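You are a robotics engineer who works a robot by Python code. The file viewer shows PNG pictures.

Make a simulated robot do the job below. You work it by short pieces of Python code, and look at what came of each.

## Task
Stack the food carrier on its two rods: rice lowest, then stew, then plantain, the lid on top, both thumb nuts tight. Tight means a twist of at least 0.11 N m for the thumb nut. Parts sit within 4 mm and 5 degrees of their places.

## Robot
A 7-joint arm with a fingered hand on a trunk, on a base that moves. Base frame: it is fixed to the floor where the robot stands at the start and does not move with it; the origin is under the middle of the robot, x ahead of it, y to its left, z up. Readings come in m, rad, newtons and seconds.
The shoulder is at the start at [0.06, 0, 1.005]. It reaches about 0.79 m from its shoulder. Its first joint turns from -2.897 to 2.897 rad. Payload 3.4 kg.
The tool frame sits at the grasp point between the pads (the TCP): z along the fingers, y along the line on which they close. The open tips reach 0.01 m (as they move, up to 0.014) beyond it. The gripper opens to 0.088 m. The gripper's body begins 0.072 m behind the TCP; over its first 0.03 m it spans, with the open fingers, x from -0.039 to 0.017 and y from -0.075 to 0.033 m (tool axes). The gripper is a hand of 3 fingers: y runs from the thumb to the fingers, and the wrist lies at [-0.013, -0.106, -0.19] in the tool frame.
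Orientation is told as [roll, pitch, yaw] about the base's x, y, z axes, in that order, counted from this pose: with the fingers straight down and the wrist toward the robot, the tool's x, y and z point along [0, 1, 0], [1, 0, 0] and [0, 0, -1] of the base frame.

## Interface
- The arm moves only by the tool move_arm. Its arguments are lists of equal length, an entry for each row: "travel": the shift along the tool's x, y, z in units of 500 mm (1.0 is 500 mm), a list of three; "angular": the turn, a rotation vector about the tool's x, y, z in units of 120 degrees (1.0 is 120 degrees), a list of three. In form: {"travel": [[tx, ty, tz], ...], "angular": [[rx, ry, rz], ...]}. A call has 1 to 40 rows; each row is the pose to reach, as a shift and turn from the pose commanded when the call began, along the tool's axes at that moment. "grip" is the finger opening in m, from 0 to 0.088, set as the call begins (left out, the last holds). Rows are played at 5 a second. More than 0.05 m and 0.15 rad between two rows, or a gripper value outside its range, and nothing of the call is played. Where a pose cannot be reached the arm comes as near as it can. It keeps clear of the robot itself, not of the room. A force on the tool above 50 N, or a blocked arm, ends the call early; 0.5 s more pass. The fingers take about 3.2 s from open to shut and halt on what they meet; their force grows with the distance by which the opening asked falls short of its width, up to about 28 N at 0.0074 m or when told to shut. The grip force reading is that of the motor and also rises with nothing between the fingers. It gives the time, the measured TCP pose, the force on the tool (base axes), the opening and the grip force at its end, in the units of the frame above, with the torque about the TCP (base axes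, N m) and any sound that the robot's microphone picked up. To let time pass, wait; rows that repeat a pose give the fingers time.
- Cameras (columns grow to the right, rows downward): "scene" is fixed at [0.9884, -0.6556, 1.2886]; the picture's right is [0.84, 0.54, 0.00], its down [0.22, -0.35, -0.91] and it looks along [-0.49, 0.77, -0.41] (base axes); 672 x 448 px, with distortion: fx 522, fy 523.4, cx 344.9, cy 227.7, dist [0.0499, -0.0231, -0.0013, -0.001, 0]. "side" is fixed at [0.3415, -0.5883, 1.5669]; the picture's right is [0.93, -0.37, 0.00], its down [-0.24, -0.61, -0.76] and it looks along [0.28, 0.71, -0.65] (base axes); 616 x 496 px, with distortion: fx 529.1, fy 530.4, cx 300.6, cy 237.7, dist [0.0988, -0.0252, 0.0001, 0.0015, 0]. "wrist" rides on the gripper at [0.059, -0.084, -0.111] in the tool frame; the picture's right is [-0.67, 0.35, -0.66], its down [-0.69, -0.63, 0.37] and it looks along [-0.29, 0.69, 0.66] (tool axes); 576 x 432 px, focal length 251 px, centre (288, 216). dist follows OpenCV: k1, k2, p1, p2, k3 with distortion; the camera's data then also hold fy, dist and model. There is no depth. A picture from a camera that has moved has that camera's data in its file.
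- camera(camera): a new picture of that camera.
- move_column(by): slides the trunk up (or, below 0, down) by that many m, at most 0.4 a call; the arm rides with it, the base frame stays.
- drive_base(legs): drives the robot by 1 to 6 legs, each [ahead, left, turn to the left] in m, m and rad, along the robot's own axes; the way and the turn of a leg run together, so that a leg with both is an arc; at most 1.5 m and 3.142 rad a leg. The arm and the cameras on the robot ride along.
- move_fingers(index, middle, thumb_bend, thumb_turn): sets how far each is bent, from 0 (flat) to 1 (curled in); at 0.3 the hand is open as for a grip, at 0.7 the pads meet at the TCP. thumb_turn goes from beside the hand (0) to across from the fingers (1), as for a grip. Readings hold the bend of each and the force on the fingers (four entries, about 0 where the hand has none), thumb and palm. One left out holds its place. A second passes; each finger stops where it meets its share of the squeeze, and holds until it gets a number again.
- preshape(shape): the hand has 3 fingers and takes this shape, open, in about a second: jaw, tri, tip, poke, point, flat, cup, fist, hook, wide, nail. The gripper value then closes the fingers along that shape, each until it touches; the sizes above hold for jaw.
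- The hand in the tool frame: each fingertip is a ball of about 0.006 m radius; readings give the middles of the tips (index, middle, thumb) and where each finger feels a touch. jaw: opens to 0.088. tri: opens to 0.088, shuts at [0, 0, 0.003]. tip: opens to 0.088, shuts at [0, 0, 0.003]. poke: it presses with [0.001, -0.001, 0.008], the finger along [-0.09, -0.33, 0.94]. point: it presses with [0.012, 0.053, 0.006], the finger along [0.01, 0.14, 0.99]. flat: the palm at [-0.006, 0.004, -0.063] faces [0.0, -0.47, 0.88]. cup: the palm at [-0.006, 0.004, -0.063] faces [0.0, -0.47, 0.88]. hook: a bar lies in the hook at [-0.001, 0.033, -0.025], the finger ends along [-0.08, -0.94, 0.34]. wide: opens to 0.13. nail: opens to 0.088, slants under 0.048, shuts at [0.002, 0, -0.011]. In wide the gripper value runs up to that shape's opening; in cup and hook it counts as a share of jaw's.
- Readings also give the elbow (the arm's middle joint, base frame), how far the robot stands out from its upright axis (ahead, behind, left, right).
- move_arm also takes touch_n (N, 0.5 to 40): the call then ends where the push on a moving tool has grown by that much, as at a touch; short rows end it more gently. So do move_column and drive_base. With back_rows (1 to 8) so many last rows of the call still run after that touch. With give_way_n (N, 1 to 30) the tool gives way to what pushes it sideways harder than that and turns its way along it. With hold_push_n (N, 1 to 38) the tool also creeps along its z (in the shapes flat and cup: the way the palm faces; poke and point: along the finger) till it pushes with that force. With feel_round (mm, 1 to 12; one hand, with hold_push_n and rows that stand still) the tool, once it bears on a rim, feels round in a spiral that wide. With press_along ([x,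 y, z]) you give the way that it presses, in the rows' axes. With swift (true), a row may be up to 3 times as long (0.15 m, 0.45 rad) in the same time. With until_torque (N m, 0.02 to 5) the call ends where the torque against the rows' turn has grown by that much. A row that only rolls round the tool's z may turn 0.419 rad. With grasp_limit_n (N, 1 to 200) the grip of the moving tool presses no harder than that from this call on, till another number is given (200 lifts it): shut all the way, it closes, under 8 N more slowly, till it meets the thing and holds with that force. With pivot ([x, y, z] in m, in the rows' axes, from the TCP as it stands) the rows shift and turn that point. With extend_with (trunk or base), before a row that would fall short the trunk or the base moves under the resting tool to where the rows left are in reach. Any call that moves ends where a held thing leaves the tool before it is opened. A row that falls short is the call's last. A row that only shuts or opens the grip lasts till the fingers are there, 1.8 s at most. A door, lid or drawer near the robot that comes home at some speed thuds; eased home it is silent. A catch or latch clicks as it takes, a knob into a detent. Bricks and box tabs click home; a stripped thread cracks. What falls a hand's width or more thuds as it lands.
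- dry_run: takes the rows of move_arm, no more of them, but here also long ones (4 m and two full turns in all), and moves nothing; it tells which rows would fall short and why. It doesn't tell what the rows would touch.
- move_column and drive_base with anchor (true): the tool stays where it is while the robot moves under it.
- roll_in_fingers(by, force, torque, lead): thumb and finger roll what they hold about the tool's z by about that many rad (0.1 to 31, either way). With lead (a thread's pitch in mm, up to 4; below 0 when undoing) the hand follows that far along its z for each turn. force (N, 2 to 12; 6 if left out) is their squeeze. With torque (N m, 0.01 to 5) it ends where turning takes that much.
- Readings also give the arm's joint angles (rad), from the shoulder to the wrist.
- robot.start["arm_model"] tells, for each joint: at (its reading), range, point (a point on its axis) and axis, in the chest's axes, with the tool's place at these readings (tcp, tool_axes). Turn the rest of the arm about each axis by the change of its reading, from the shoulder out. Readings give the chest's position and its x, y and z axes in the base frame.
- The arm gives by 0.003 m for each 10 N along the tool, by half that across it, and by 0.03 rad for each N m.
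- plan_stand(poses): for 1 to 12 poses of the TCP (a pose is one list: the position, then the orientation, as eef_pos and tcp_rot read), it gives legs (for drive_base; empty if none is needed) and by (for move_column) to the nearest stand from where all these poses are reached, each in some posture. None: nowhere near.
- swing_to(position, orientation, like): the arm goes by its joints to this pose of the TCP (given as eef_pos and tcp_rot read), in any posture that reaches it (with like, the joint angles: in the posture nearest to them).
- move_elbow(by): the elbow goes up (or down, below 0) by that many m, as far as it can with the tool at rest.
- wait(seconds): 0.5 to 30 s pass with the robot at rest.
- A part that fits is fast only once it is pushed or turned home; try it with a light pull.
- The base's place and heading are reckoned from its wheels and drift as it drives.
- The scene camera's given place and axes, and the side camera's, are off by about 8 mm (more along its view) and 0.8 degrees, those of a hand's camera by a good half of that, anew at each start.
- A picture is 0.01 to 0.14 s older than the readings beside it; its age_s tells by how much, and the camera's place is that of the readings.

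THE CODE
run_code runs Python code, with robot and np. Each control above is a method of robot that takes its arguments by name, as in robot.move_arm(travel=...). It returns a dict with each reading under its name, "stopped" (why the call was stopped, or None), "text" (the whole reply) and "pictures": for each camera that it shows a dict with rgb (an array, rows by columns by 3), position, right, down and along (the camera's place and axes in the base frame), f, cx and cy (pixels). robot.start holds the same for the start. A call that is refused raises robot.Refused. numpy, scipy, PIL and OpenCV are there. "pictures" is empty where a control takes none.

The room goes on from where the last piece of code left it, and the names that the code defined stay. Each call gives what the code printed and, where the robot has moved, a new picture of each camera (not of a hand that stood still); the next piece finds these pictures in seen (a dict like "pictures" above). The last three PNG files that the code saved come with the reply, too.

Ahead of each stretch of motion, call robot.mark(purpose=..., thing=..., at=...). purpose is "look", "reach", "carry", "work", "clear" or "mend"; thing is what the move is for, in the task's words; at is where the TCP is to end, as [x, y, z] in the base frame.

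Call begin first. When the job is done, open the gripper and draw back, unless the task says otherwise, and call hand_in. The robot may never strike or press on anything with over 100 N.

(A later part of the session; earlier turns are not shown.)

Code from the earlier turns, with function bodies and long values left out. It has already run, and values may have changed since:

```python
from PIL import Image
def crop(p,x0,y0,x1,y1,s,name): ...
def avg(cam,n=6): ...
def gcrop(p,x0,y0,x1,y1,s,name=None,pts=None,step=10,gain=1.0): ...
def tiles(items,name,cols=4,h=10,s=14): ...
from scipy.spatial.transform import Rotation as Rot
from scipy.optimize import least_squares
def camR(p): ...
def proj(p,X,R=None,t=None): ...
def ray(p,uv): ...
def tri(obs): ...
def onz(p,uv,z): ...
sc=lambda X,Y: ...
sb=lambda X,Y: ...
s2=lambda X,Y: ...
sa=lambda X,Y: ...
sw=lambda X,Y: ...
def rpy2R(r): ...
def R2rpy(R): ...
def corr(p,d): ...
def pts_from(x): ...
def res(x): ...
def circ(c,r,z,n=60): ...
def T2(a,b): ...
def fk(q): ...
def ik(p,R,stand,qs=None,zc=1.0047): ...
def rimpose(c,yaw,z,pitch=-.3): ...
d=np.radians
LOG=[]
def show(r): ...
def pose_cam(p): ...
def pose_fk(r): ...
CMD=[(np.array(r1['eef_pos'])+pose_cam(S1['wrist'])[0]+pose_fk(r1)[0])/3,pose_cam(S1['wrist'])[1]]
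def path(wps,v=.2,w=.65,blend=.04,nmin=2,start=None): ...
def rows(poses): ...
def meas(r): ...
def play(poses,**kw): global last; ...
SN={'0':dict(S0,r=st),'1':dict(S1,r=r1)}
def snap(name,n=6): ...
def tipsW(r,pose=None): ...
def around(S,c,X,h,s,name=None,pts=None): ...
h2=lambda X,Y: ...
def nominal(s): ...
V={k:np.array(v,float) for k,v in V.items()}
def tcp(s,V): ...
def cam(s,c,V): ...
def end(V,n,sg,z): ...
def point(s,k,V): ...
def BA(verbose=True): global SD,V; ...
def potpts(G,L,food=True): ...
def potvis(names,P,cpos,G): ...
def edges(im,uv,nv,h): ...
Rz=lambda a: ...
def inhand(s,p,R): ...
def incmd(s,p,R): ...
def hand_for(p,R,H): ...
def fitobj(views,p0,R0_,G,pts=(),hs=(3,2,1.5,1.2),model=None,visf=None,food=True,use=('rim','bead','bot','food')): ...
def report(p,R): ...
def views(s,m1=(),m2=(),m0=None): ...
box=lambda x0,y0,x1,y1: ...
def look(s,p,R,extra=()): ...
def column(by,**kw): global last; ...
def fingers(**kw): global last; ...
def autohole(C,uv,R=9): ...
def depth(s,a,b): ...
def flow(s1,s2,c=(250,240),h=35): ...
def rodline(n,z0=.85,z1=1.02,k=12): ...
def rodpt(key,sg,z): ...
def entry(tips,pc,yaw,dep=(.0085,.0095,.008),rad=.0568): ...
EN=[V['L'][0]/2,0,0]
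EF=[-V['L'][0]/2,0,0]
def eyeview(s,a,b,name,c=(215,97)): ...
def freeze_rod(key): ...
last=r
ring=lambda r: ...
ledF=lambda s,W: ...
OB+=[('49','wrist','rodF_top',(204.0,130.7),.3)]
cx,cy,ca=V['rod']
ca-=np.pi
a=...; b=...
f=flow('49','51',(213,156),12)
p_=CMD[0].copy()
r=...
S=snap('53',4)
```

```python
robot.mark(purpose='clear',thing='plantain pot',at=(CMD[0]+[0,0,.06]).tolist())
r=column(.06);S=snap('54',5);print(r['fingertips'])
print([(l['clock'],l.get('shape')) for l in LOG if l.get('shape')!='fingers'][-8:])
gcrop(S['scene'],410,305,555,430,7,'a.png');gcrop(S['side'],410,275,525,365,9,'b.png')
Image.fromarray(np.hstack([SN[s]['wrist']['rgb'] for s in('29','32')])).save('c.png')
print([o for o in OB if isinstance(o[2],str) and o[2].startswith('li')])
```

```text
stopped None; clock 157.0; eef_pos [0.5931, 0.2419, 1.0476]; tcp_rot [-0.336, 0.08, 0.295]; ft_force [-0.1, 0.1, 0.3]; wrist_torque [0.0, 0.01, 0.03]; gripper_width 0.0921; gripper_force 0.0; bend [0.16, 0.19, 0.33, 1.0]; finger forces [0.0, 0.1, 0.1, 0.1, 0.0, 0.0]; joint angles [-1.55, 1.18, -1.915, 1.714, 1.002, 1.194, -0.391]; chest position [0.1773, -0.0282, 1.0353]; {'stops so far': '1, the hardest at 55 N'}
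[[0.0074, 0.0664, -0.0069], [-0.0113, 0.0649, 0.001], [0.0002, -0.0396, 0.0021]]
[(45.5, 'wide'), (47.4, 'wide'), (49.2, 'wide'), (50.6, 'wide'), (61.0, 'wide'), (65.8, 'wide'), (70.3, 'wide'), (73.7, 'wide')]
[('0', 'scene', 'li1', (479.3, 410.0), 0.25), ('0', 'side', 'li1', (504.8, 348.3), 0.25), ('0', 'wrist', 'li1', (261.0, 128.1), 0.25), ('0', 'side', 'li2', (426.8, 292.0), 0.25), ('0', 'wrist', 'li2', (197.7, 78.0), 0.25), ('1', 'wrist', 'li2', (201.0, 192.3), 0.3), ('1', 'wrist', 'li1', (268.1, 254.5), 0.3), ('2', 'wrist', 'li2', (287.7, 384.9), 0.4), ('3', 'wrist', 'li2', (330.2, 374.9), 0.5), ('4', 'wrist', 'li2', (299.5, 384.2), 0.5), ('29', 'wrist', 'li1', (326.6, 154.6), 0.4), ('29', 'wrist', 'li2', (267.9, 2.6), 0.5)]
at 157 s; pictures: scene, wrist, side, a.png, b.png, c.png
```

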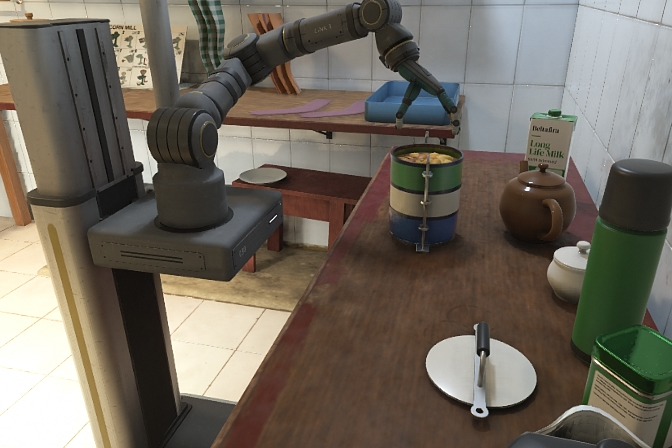

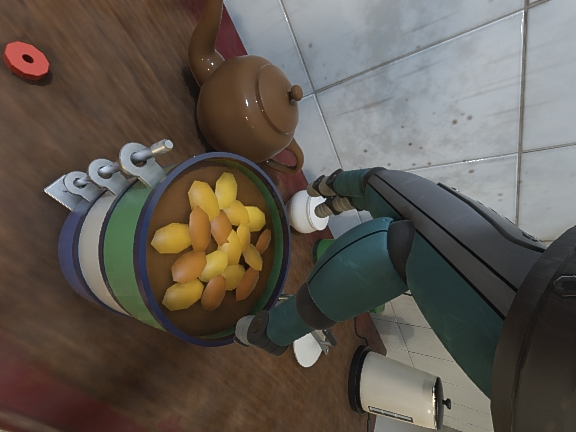

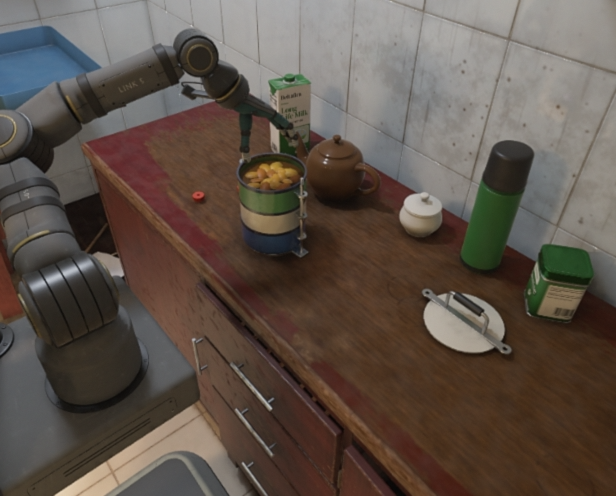

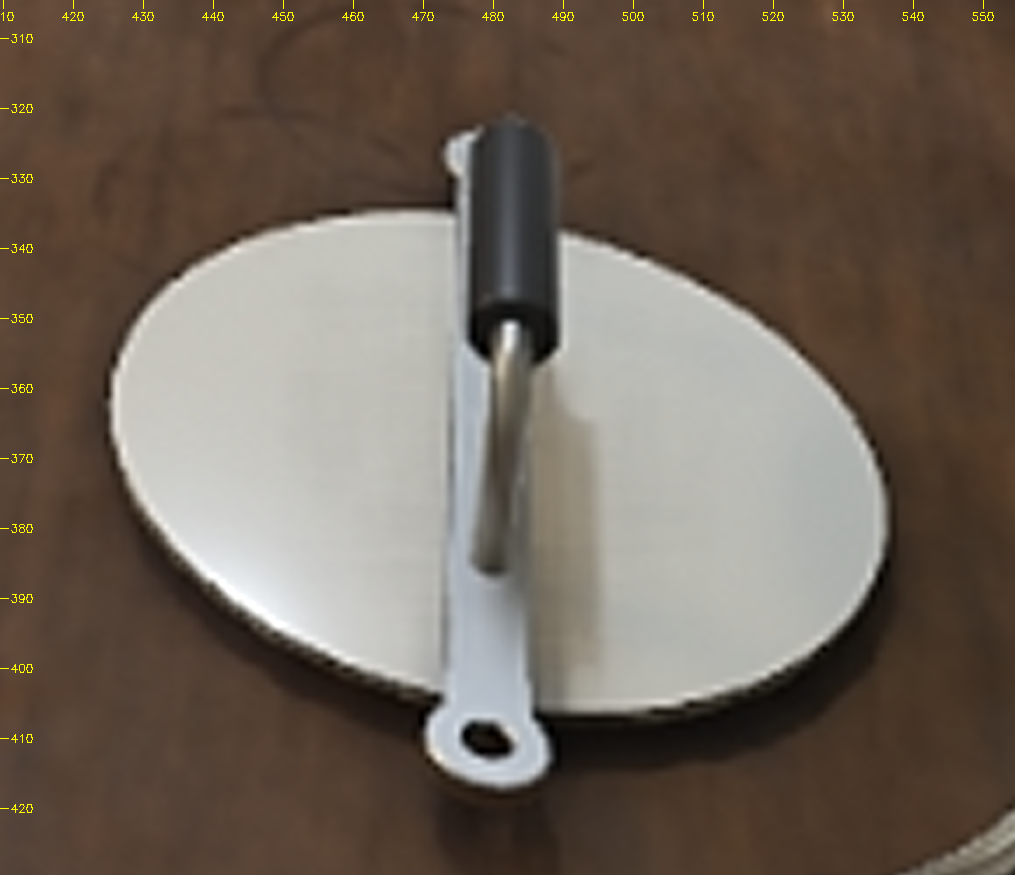

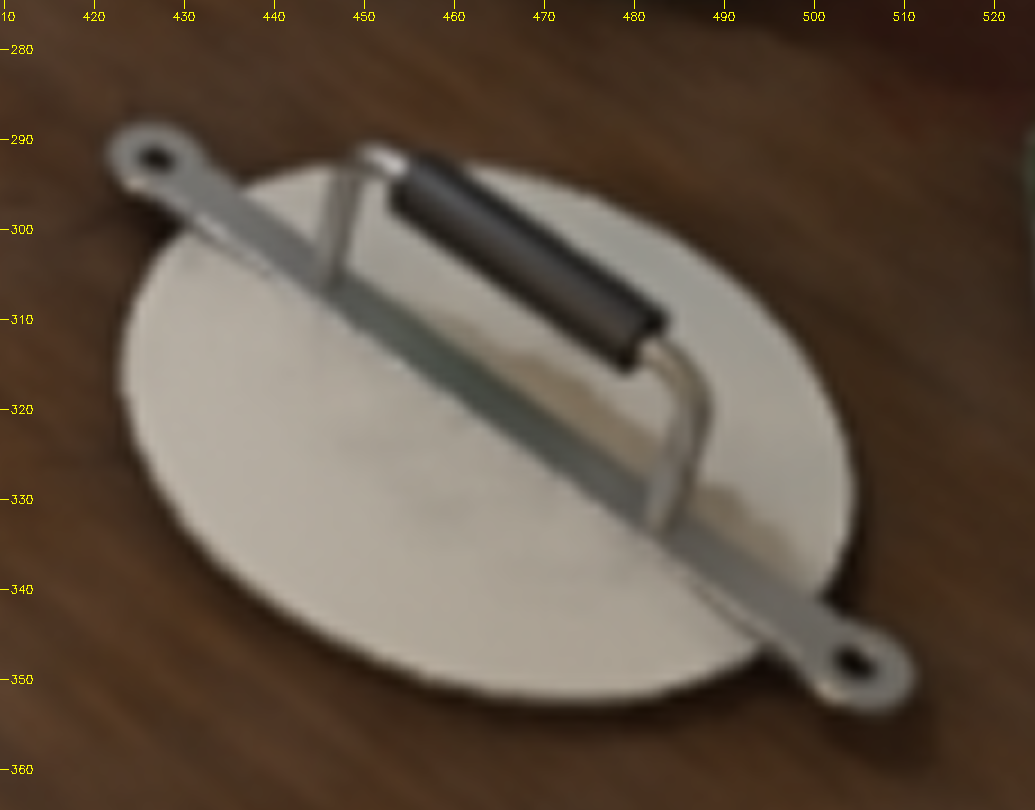

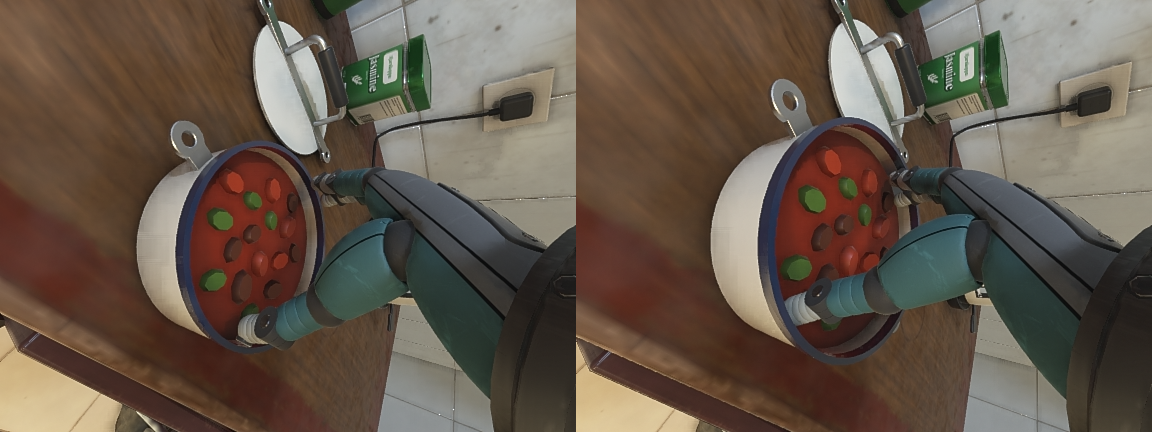

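```python
GL=dict(rd=.069,zd=-.004,re=.0098,rh=.0042,zh=.041,hl=.027,hr=.007)
def lidpts(G):
    out=[];L=V['L'][0]
    def c(name,cx,r,z,n):
        a=np.linspace(0,2*np.pi,n,endpoint=False);P=np.stack([cx+r*np.cos(a),r*np.sin(a),np.full(n,z)],1);T=np.stack([-np.sin(a),np.cos(a),0*a],1);out.append((name,P,T))
    c('disc',0,G['rd'],G['zd'],120)
    for sg in(-1,1): c('eo',sg*L/2,G['re'],0,24);c('eh',sg*L/2,G['rh'],0,16)
    return np.concatenate([[n]*len(P) for n,P,T in out]),np.vstack([P for n,P,T in out]),np.vstack([T for n,P,T in out])
def lidvis(names,P,cpos,G):
    dv=cpos-P;dv/=np.linalg.norm(dv,axis=1)[:,None]
    ts=np.linspace(.001,.2,300);Q=P[:,None]+dv[:,None]*ts[None,:,None]
    hand=(np.hypot(Q[...,1],Q[...,2]-G['zh'])<G['hr']+.003)&(abs(Q[...,0])<.047)
    post=(np.hypot(abs(Q[...,0])-.04,Q[...,1])<.006)&(Q[...,2]<G['zh'])
    vis=~(hand|post).any(1)
    strap=((abs(Q[...,1])<.012)&(Q[...,2]<.002)).any(1)
    vis&=np.where(names=='disc',~strap,abs(P[:,0])>.0775)
    return vis
pl0=np.r_[V['li'][:2],V['zl']];Rl0=Rz(V['li'][2]-np.pi)
CS=[cam('54','scene',V),cam('54','side',V),cam('29','wrist',V)]
for it,h in enumerate((3,2,1.5)):
    names,P,T=lidpts(GL);M=[]
    for C in CS:
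        vis=lidvis(names,P,Rl0.T@(C['position']-pl0),GL)&(names=='disc');uv=proj(C,pl0+P@Rl0.T);tv=proj(C,pl0+(P+T*1e-4)@Rl0.T)-uv;tv/=np.linalg.norm(tv,axis=1)[:,None];nv=np.stack([tv[:,1],-tv[:,0]],1)
        idx=np.where(vis)[0];e,ok=edges(C['f32'],uv[idx],nv[idx],h);M.append((C,idx[ok],e[ok],nv[idx][ok]))
    def f(x):
        P=lidpts(dict(GL,rd=x[0],zd=x[1]))[1];X=pl0+[x[2],x[3],0]+P@Rl0.T
        return np.concatenate([((proj(C,X[i])-e)*n).sum(1) for C,i,e,n in M])
    s_=least_squares(f,[GL['rd'],GL['zd'],0,0],x_scale=.001,loss='soft_l1',f_scale=.3);GL['rd'],GL['zd']=s_.x[:2];print(s_.x,np.median(abs(s_.fun)))
def handlepts(G):
    t=np.linspace(0,2*np.pi,16,endpoint=False)
    return np.vstack([np.stack([0*t+sg*G['hl'],G['hr']*np.cos(t),G['zh']+G['hr']*np.sin(t)],1) for sg in(-1,1)])
print(Rl0.T@(tri([(CS[0],(483,352)),(CS[1],(481.5,313))])[0]-pl0))
P=pl0+np.vstack([lidpts(GL)[1],handlepts(GL)])@Rl0.T
gcrop(CS[0],410,305,555,430,7,'a.png',pts=proj(CS[0],P));gcrop(CS[1],410,275,525,365,9,'b.png',pts=proj(CS[1],P));gcrop(CS[2],240,0,370,170,6,'c.png',pts=proj(CS[2],P))
```

```text
[ 0.0692 -0.0053 -0.0001  0.0002] 0.12184311434080666
[ 0.0692 -0.0053 -0.0001  0.0002] 0.12243478380748654
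[ 0.0692 -0.0053 -0.0001  0.0002] 0.11541559745882637
[0.0272 0.0001 0.0392]
at 157 s; pictures: a.png, b.png, c.png
```

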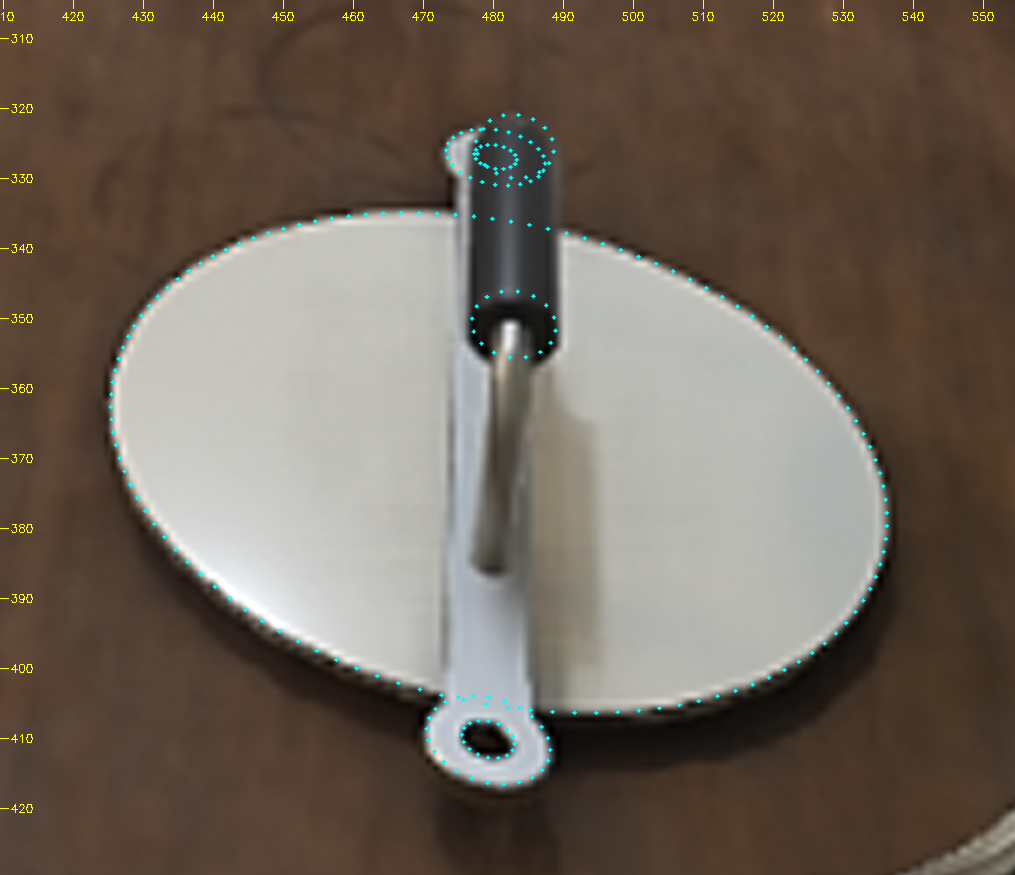

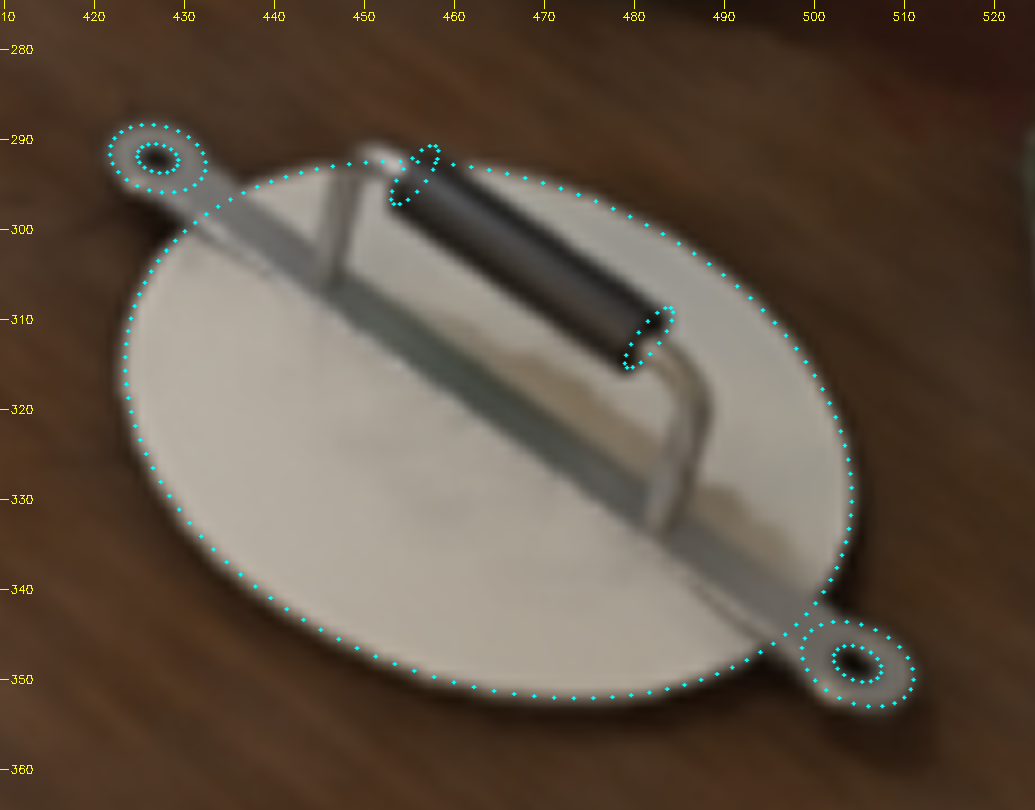

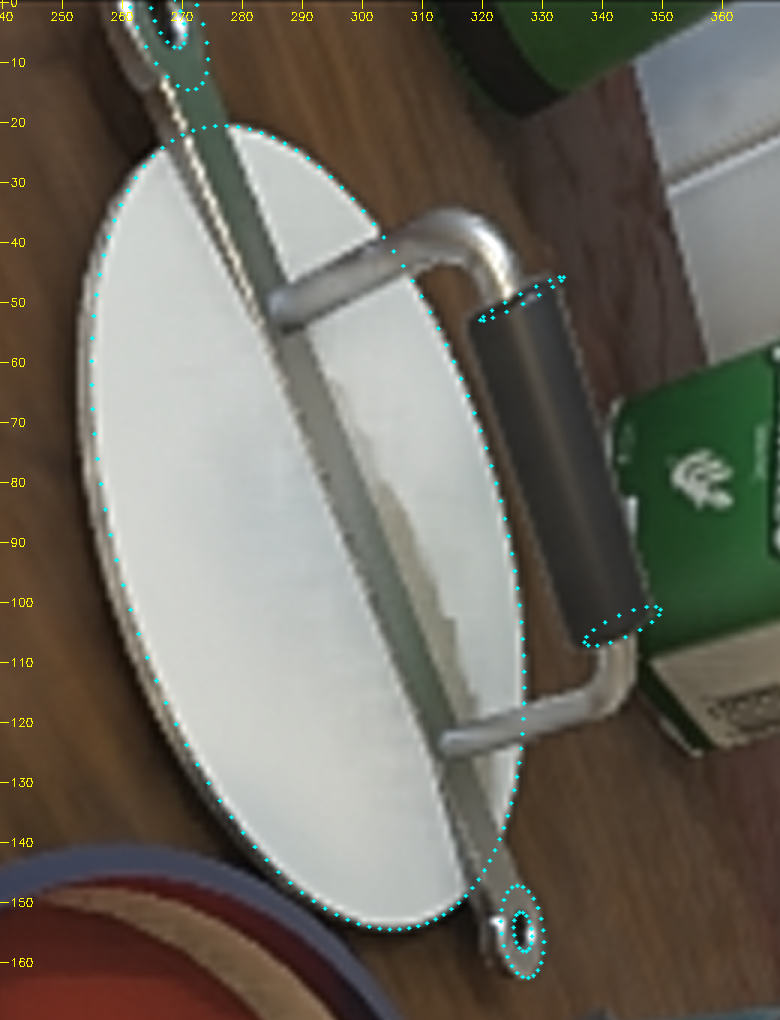

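```python
GL['zh']=.0398;GL['hr']=.0072
yawL=V['li'][2]-np.pi/2;fw=np.array([np.cos(yawL),np.sin(yawL),0]);lf=np.array([-fw[1],fw[0],0])
RG=rpy2R([0,-.06,yawL]);ph=pl0+[0,0,GL['zh']];pG=ph-RG@np.array([-.0015,0,-.001])
CMD[0]=tcp('54',V)[0]+[0,0,.0005]
wps=[((.66,.155,1.075),rpy2R([-.22,.04,.3])),((.815,-.06,1.02),rpy2R([-.03,-.05,yawL])),(pG+[0,0,.075],RG),(pG+[0,0,.028],RG)]
pp=path(wps,v=.19,w=.6)
t=robot.dry_run(**rows(pp+[(pG,RG)]))['text'];print(len(pp),t)
q,e,js=ik(pG,RG,(.1778,-.029,.315),np.array(last['joint angles']),1.0353);print(q,e,js.round(3))
if t.startswith('every row'):
    robot.mark(purpose='reach',thing='lid',at=pG.tolist())
    last=robot.preshape(shape='jaw');show(last)
    r=play(pp,grip=.04);S=snap('55',5);print(r['fingertips'])
    C=cam('55','wrist',V);P=pl0+np.vstack([lidpts(GL)[1],handlepts(GL)])@Rl0.T
    gcrop(C,120,100,380,340,4,'a.png',pts=proj(C,P),step=20)
```

```text
16 every row is in reach
fingertips at the last pose, as now bent (base frame): [[0.908, -0.075, 0.893], [0.913, -0.092, 0.885], [0.81, -0.115, 0.877]]
[ 0.0125  1.3527 -1.3448  1.0831  1.9323  1.1748 -1.2277] 0.00042312108517293434 [[ 0.235 -0.01   0.882]
 [ 0.235 -0.01   1.036]
 [ 0.308  0.012  1.053]
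 [ 0.49   0.034  1.084]
 [ 0.585 -0.009  1.085]
 [ 0.74  -0.152  1.066]
 [ 0.784 -0.137  1.013]]
stopped None; clock 157.9; eef_pos [0.5928, 0.2421, 1.0476]; tcp_rot [-0.336, 0.08, 0.295]; ft_force [-0.5, -0.1, 0.5]; wrist_torque [0.03, 0.0, -0.04]; gripper_width 0.0814; gripper_force 0.0; bend [0.3, 0.3, 0.34, 0.98]; finger forces [0.0, 0.0, 0.1, 0.1, 0.1, 0.0]; joint angles [-1.55, 1.18, -1.916, 1.714, 1.002, 1.194, -0.389]; chest position [0.1773, -0.0283, 1.0352]; {'stops so far': '1, the hardest at 55 N'}
stopped None; clock 162.5; eef_pos [0.8463, -0.1029, 0.9095]; tcp_rot [-0.001, -0.058, 0.315]; ft_force [-1.0, -0.1, -0.5]; wrist_torque [0.02, 0.02, 0.0]; gripper_width 0.0398; gripper_force 0.1; bend [0.52, 0.52, 0.51, 1.0]; finger forces [0.0, 0.1, 0.0, 0.1, 0.0, 0.1]; joint angles [0.082, 1.133, -1.056, 1.072, 1.599, 1.047, -1.222]; chest position [0.1775, -0.0292, 1.0362]; {"joints allow a turn about the tool's z of": [1.571, -0.524], 'stops so far': '1, the hardest at 55 N'}
cmd [ 0.8477 -0.1028  0.9107] [-0.     -0.06    0.3187] fk [ 0.8463 -0.1025  0.9094] 
[[0.0051, 0.0259, 0.0028], [-0.0093, 0.0261, 0.0033], [0.0, -0.026, 0.0021]]
at 162 s; pictures: scene, wrist, side, a.png
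```

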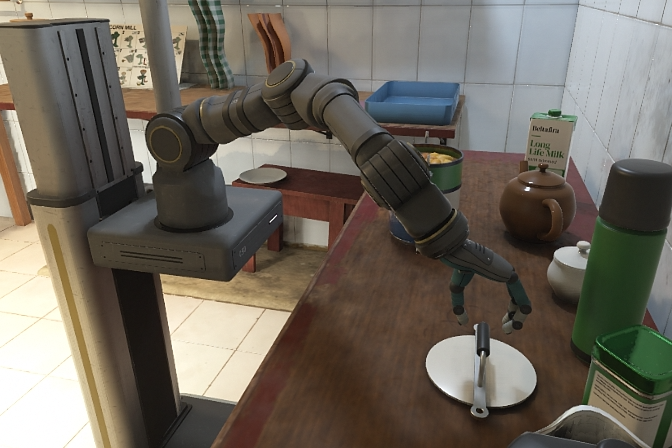

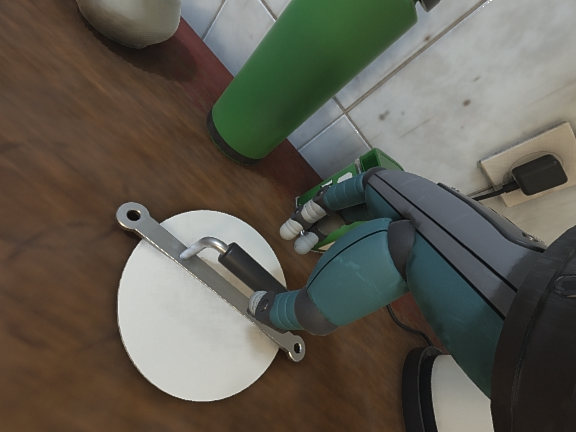

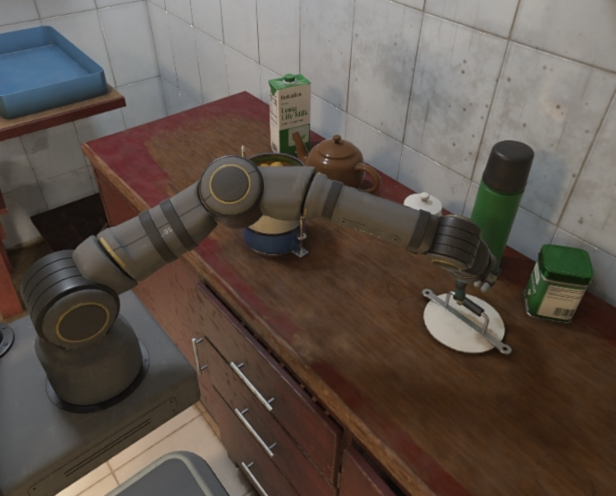

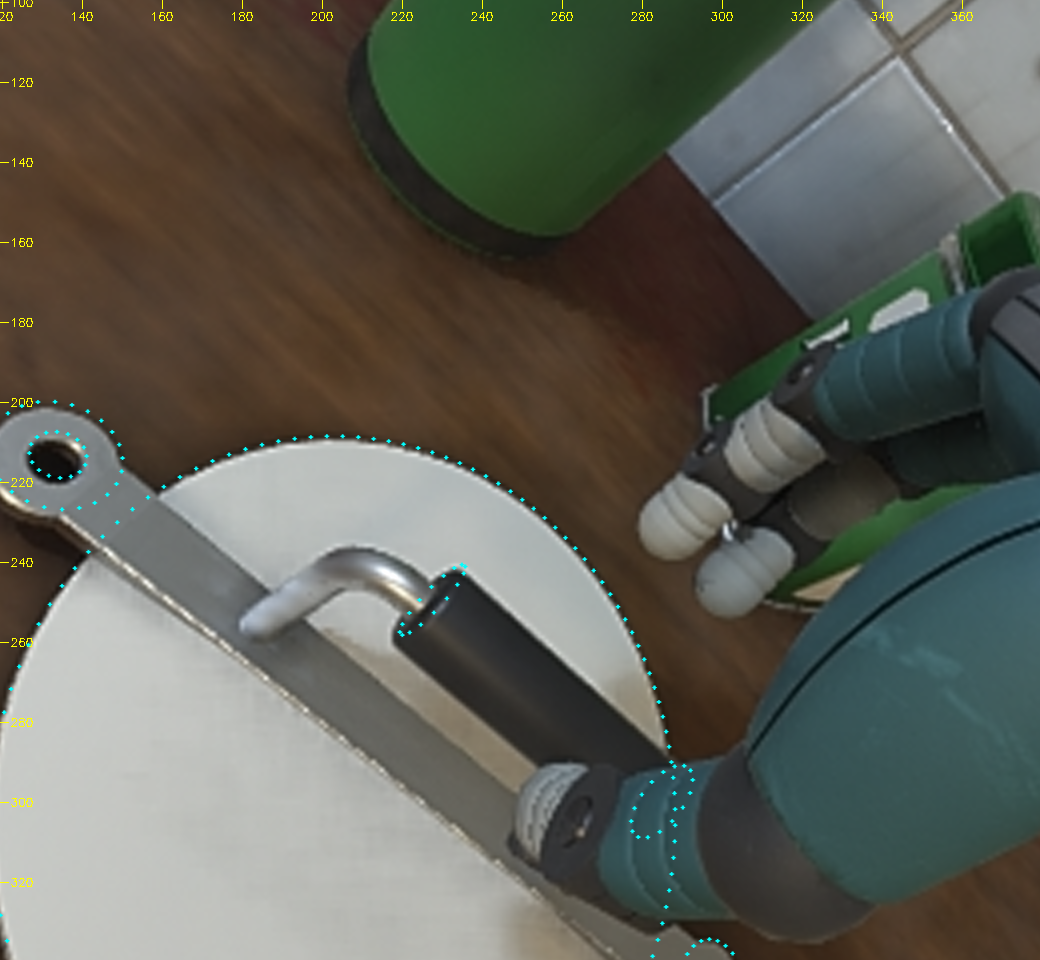

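```python
HJ=np.array([(372,163),(335,175),(300,198),(274,225),(280,245),(296,258),(312,262),(300,285),(250,285),(242,305),(255,328),(285,336),(330,340),(405,295),(470,400),(490,432),(576,432),(576,220)],np.int32)
def fitlid(vs,p,R,pts=(),hs=(3,2,1.5,1.2),use=('disc','eo')): return fitobj(vs,p,R,GL,pts=pts,hs=hs,model=lidpts,visf=lidvis,use=use)
vs=views('55',[],[],[HJ])
a,b,ov=fitlid(vs[:1],pl0,Rl0);print(a-pl0)
gcrop(vs[0][0],100,185,330,415,4.5,'b.png',pts=ov[0],step=20)
CMD[0],CMD[1]=tcp('55',V)
ph=a+[0,0,GL['zh']];pG=ph-RG@np.array([-.001,0,.001]);print(pG)
robot.mark(purpose='reach',thing='lid',at=pG.tolist())
r=play(path([(pG,RG)],v=.04),grip=.026)
r=play([(pG,RG)],grip=0.0);print(r['fingertips']);S=snap('56',3)
gcrop(S['wrist'],110,160,380,420,4,'a.png',step=20);gcrop(S['scene'],410,285,555,430,7,'c.png')
```

```text
n [123] med 0.09 p [ 0.8481 -0.1048  0.8426] rpy deg [  0.15  -0.01 -71.37] pt res []
[-0.     -0.0005 -0.0013]
[ 0.8477 -0.1038  0.8834]
stopped None; clock 164.2; eef_pos [0.8498, -0.1032, 0.8844]; tcp_rot [-0.001, -0.058, 0.315]; ft_force [0.2, 0.3, 0.1]; wrist_torque [-0.01, -0.03, -0.02]; gripper_width 0.0263; gripper_force 0.0; bend [0.58, 0.59, 0.59, 1.0]; finger forces [0.1, 0.0, 0.0, 0.1, 0.1, 0.1]; joint angles [0.101, 1.173, -1.016, 1.063, 1.623, 1.007, -1.255]; chest position [0.1775, -0.0293, 1.0361]; {"joints allow a turn about the tool's z of": [1.571, -0.524], 'stops so far': '1, the hardest at 55 N'}
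cmd [ 0.8477 -0.1038  0.8834] [-0.     -0.06    0.3187] fk [ 0.8495 -0.1034  0.8834] 
stopped None; clock 165.8; eef_pos [0.8499, -0.1039, 0.8835]; tcp_rot [-0.001, -0.058, 0.315]; ft_force [0.7, 0.2, 0.3]; wrist_torque [-0.02, -0.02, 0.0]; gripper_width 0.0096; gripper_force 28.6; bend [0.65, 0.66, 0.66, 1.0]; finger forces [17.9, 9.3, 0.0, 0.1, 27.1, 0.1]; joint angles [0.099, 1.175, -1.016, 1.063, 1.623, 1.005, -1.255]; chest position [0.1777, -0.0293, 1.0361]; {'mean force': [0.17, -0.15, 0.13], 'touch': [[0.0033, 0.009, 0.0021], [-0.0079, 0.0082, 0.0018], [0.0007, -0.0063, 0.0017]], "joints allow a turn about the tool's z of": [1.571, -0.524], 'stops so far': '1, the hardest at 55 N'}
cmd [ 0.8477 -0.1038  0.8834] [-0.     -0.06    0.3187] fk [ 0.8498 -0.1026  0.8821] 
[[0.0032, 0.0118, 0.0032], [-0.0075, 0.011, 0.0033], [0.0012, -0.0101, 0.0023]]
at 166 s; pictures: scene, wrist, side, b.png, a.png, c.png
```

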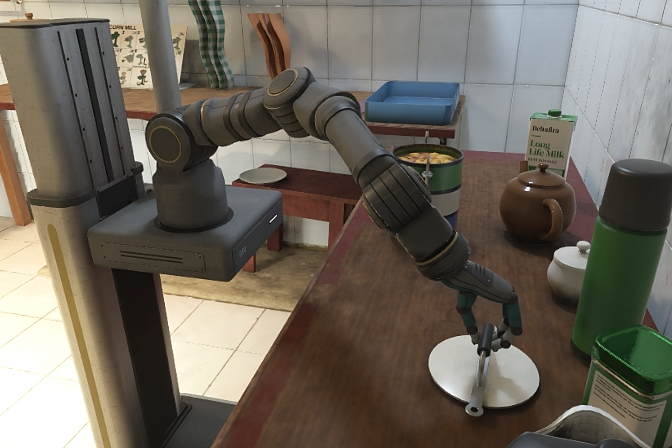

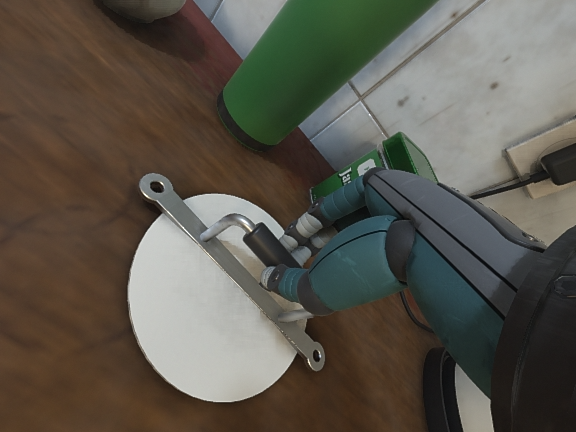

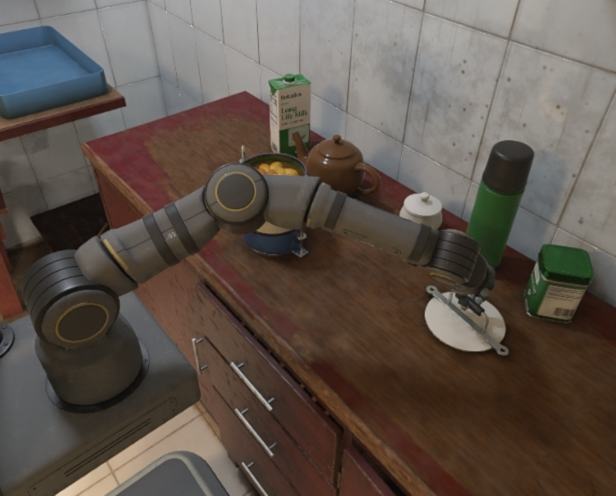

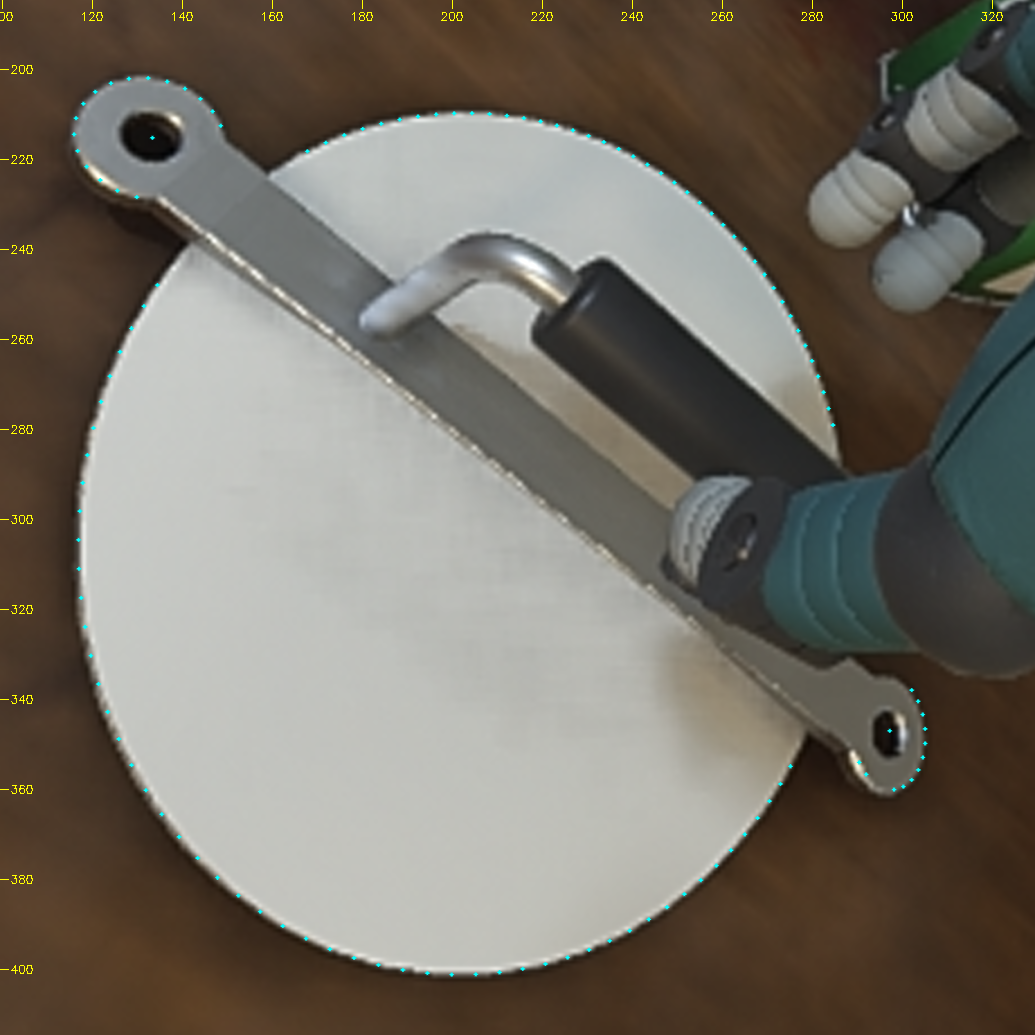

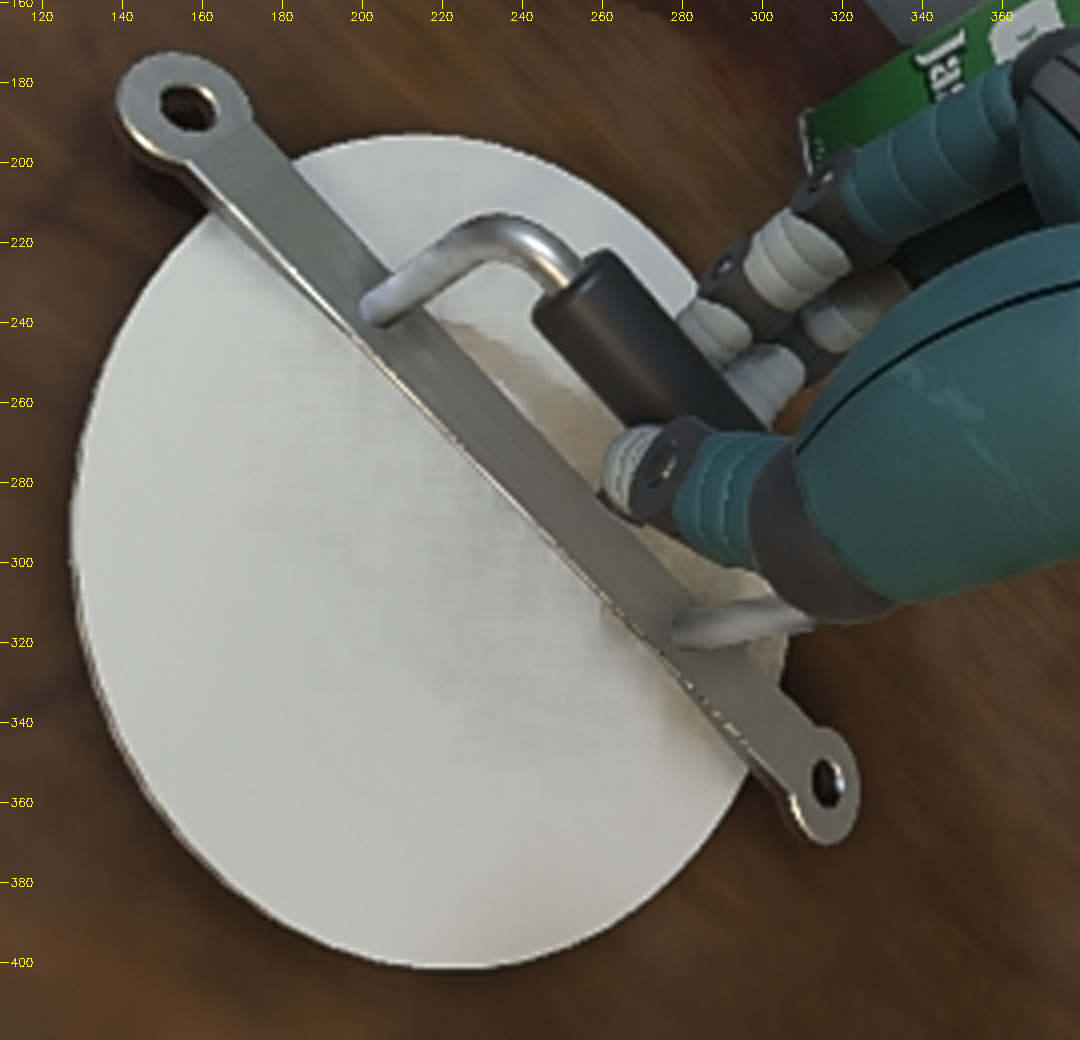

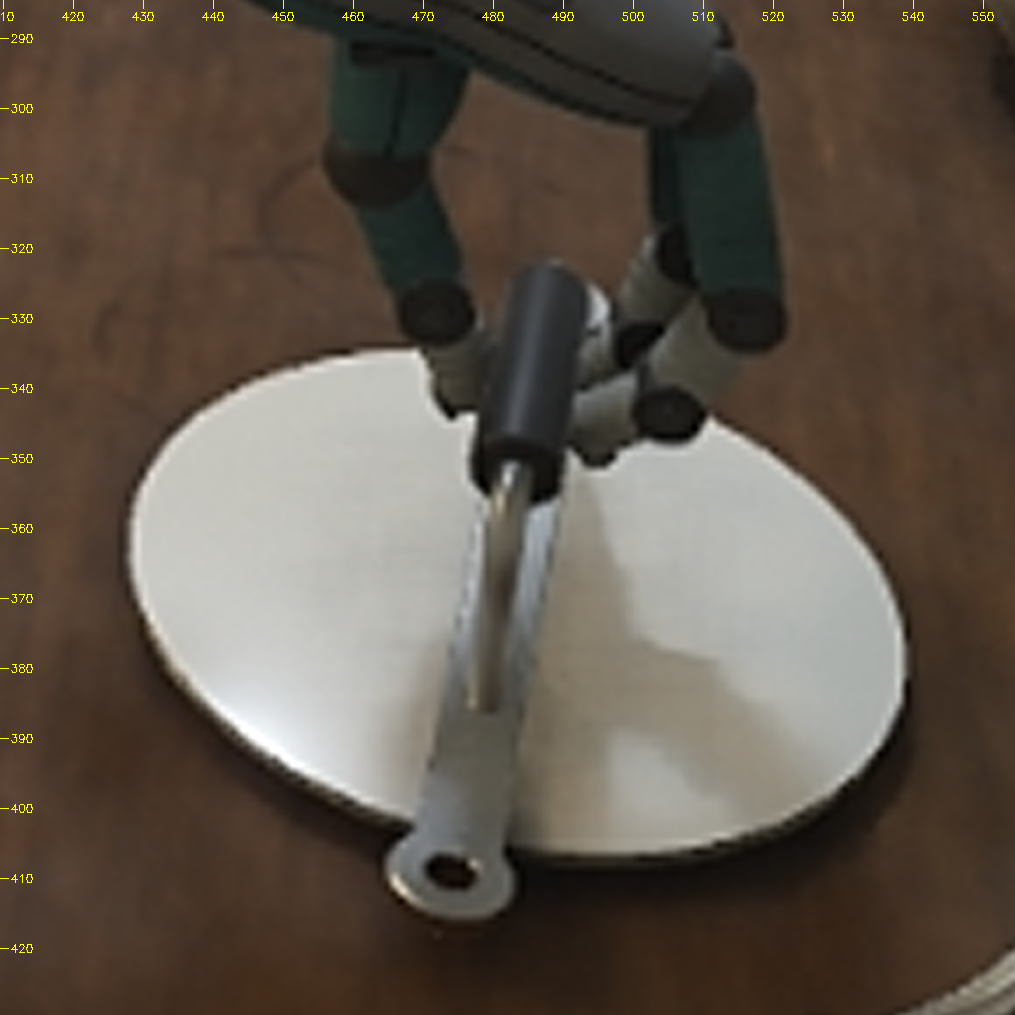

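```python
HL=np.array([(372,163),(335,175),(300,200),(272,235),(258,265),(255,285),(272,300),(300,312),(330,320),(405,295),(470,400),(490,432),(576,432),(576,220)],np.int32)
vs=views('56',[box(455,280,526,354)],[box(430,230,505,312)],[HL])
a,b,ov=fitlid(vs[:1],pl0+[.003,.001,0],Rl0@Rz(d(-6)),pts=[(0,EF,(156.5,186.5),2),(0,EN,(316.5,355),2)],hs=(4,3,2,1.5))
H=inhand('56',a,b);print(H[0]);a0=Rot.from_matrix(b).as_euler('xyz')[2]
CMD[0]=tcp('56',V)[0]
robot.mark(purpose='carry',thing='lid',at=hand_for([cx,cy,1.008],Rz(ca),H)[0].tolist())
pp=path([hand_for(a+[-.004,.006,.04],Rz(a0),H),hand_for([.735,.07,1.055],Rz(a0*.5+ca*.5),H),hand_for([cx,cy,1.058],Rz(ca),H),hand_for([cx,cy,1.036],Rz(ca),H)],v=.12,w=.36,blend=.018)
t=robot.dry_run(**rows(pp+[hand_for([cx,cy,z],Rz(ca),H) for z in(1.005,)]))['text'];print(len(pp),t)
if t.startswith('every row'):
    r=play(pp);S=snap('57',6);print(r['fingertips'])
    print(flow('56','57',(157,187),20),flow('56','57',(314,352),14))
    look('57',np.array([cx,cy,1.036]),Rz(ca))
    C=cam('57','wrist',V)
    gcrop(C,60,140,380,430,3.5,'b.png',step=20,pts=np.vstack([ov[0],proj(C,rodline('F',V['zb'][0],V['zt'][0],24)),proj(C,rodline('N',1.0,V['zt'][0],4))]))
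```

```text
n [108] med 0.13 p [ 0.851  -0.1031  0.8431] rpy deg [  0.19   0.18 -78.05] pt res [[0.29, 0.03], [0.0, -0.14]]
[-0.0004 -0.0005  0.0399]
26 every row is in reach
fingertips at the last pose, as now bent (base frame): [[0.615, 0.256, 1.044], [0.62, 0.246, 1.044], [0.598, 0.242, 1.043]]
stopped None; clock 172.0; eef_pos [0.6061, 0.2477, 1.0754]; tcp_rot [0.0, -0.054, 0.546]; ft_force [1.1, 0.1, -1.9]; wrist_torque [0.02, -0.03, 0.01]; gripper_width 0.0083; gripper_force 28.3; bend [0.67, 0.66, 0.65, 1.0]; finger forces [17.2, 9.8, 0.0, 0.1, 26.7, 0.1]; joint angles [-1.604, 0.812, -1.888, 1.834, 1.197, 1.049, -0.714]; chest position [0.1781, -0.0288, 1.0355]; {'touch': [[0.0053, 0.008, 0.0014], [-0.0107, 0.0083, 0.0023], [0.0003, -0.0078, 0.0017]], "joints allow a turn about the tool's z of": [1.92, -1.92], 'stops so far': '1, the hardest at 55 N'}
cmd [0.6062 0.247  1.0759] [-0.0039 -0.0534  0.5429] fk [0.6069 0.2479 1.0757] 
[[0.0064, 0.0099, 0.0031], [-0.011, 0.011, 0.0024], [0.0003, -0.011, 0.0015]]
[-9.23 10.49] [-2.12 -2.85]
eyelet 0 [158.2 188. ]
eyelet 1 [428.5 146.2]
eyelet 2 [301.6 171.1]
rodF_top 0 [150.1 198.7]
rodN_top 1 [428.  154.8]
rodN_top 2 [301.6 178.2]
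at 172 s; pictures: scene, wrist, side, a.png, b.png
```

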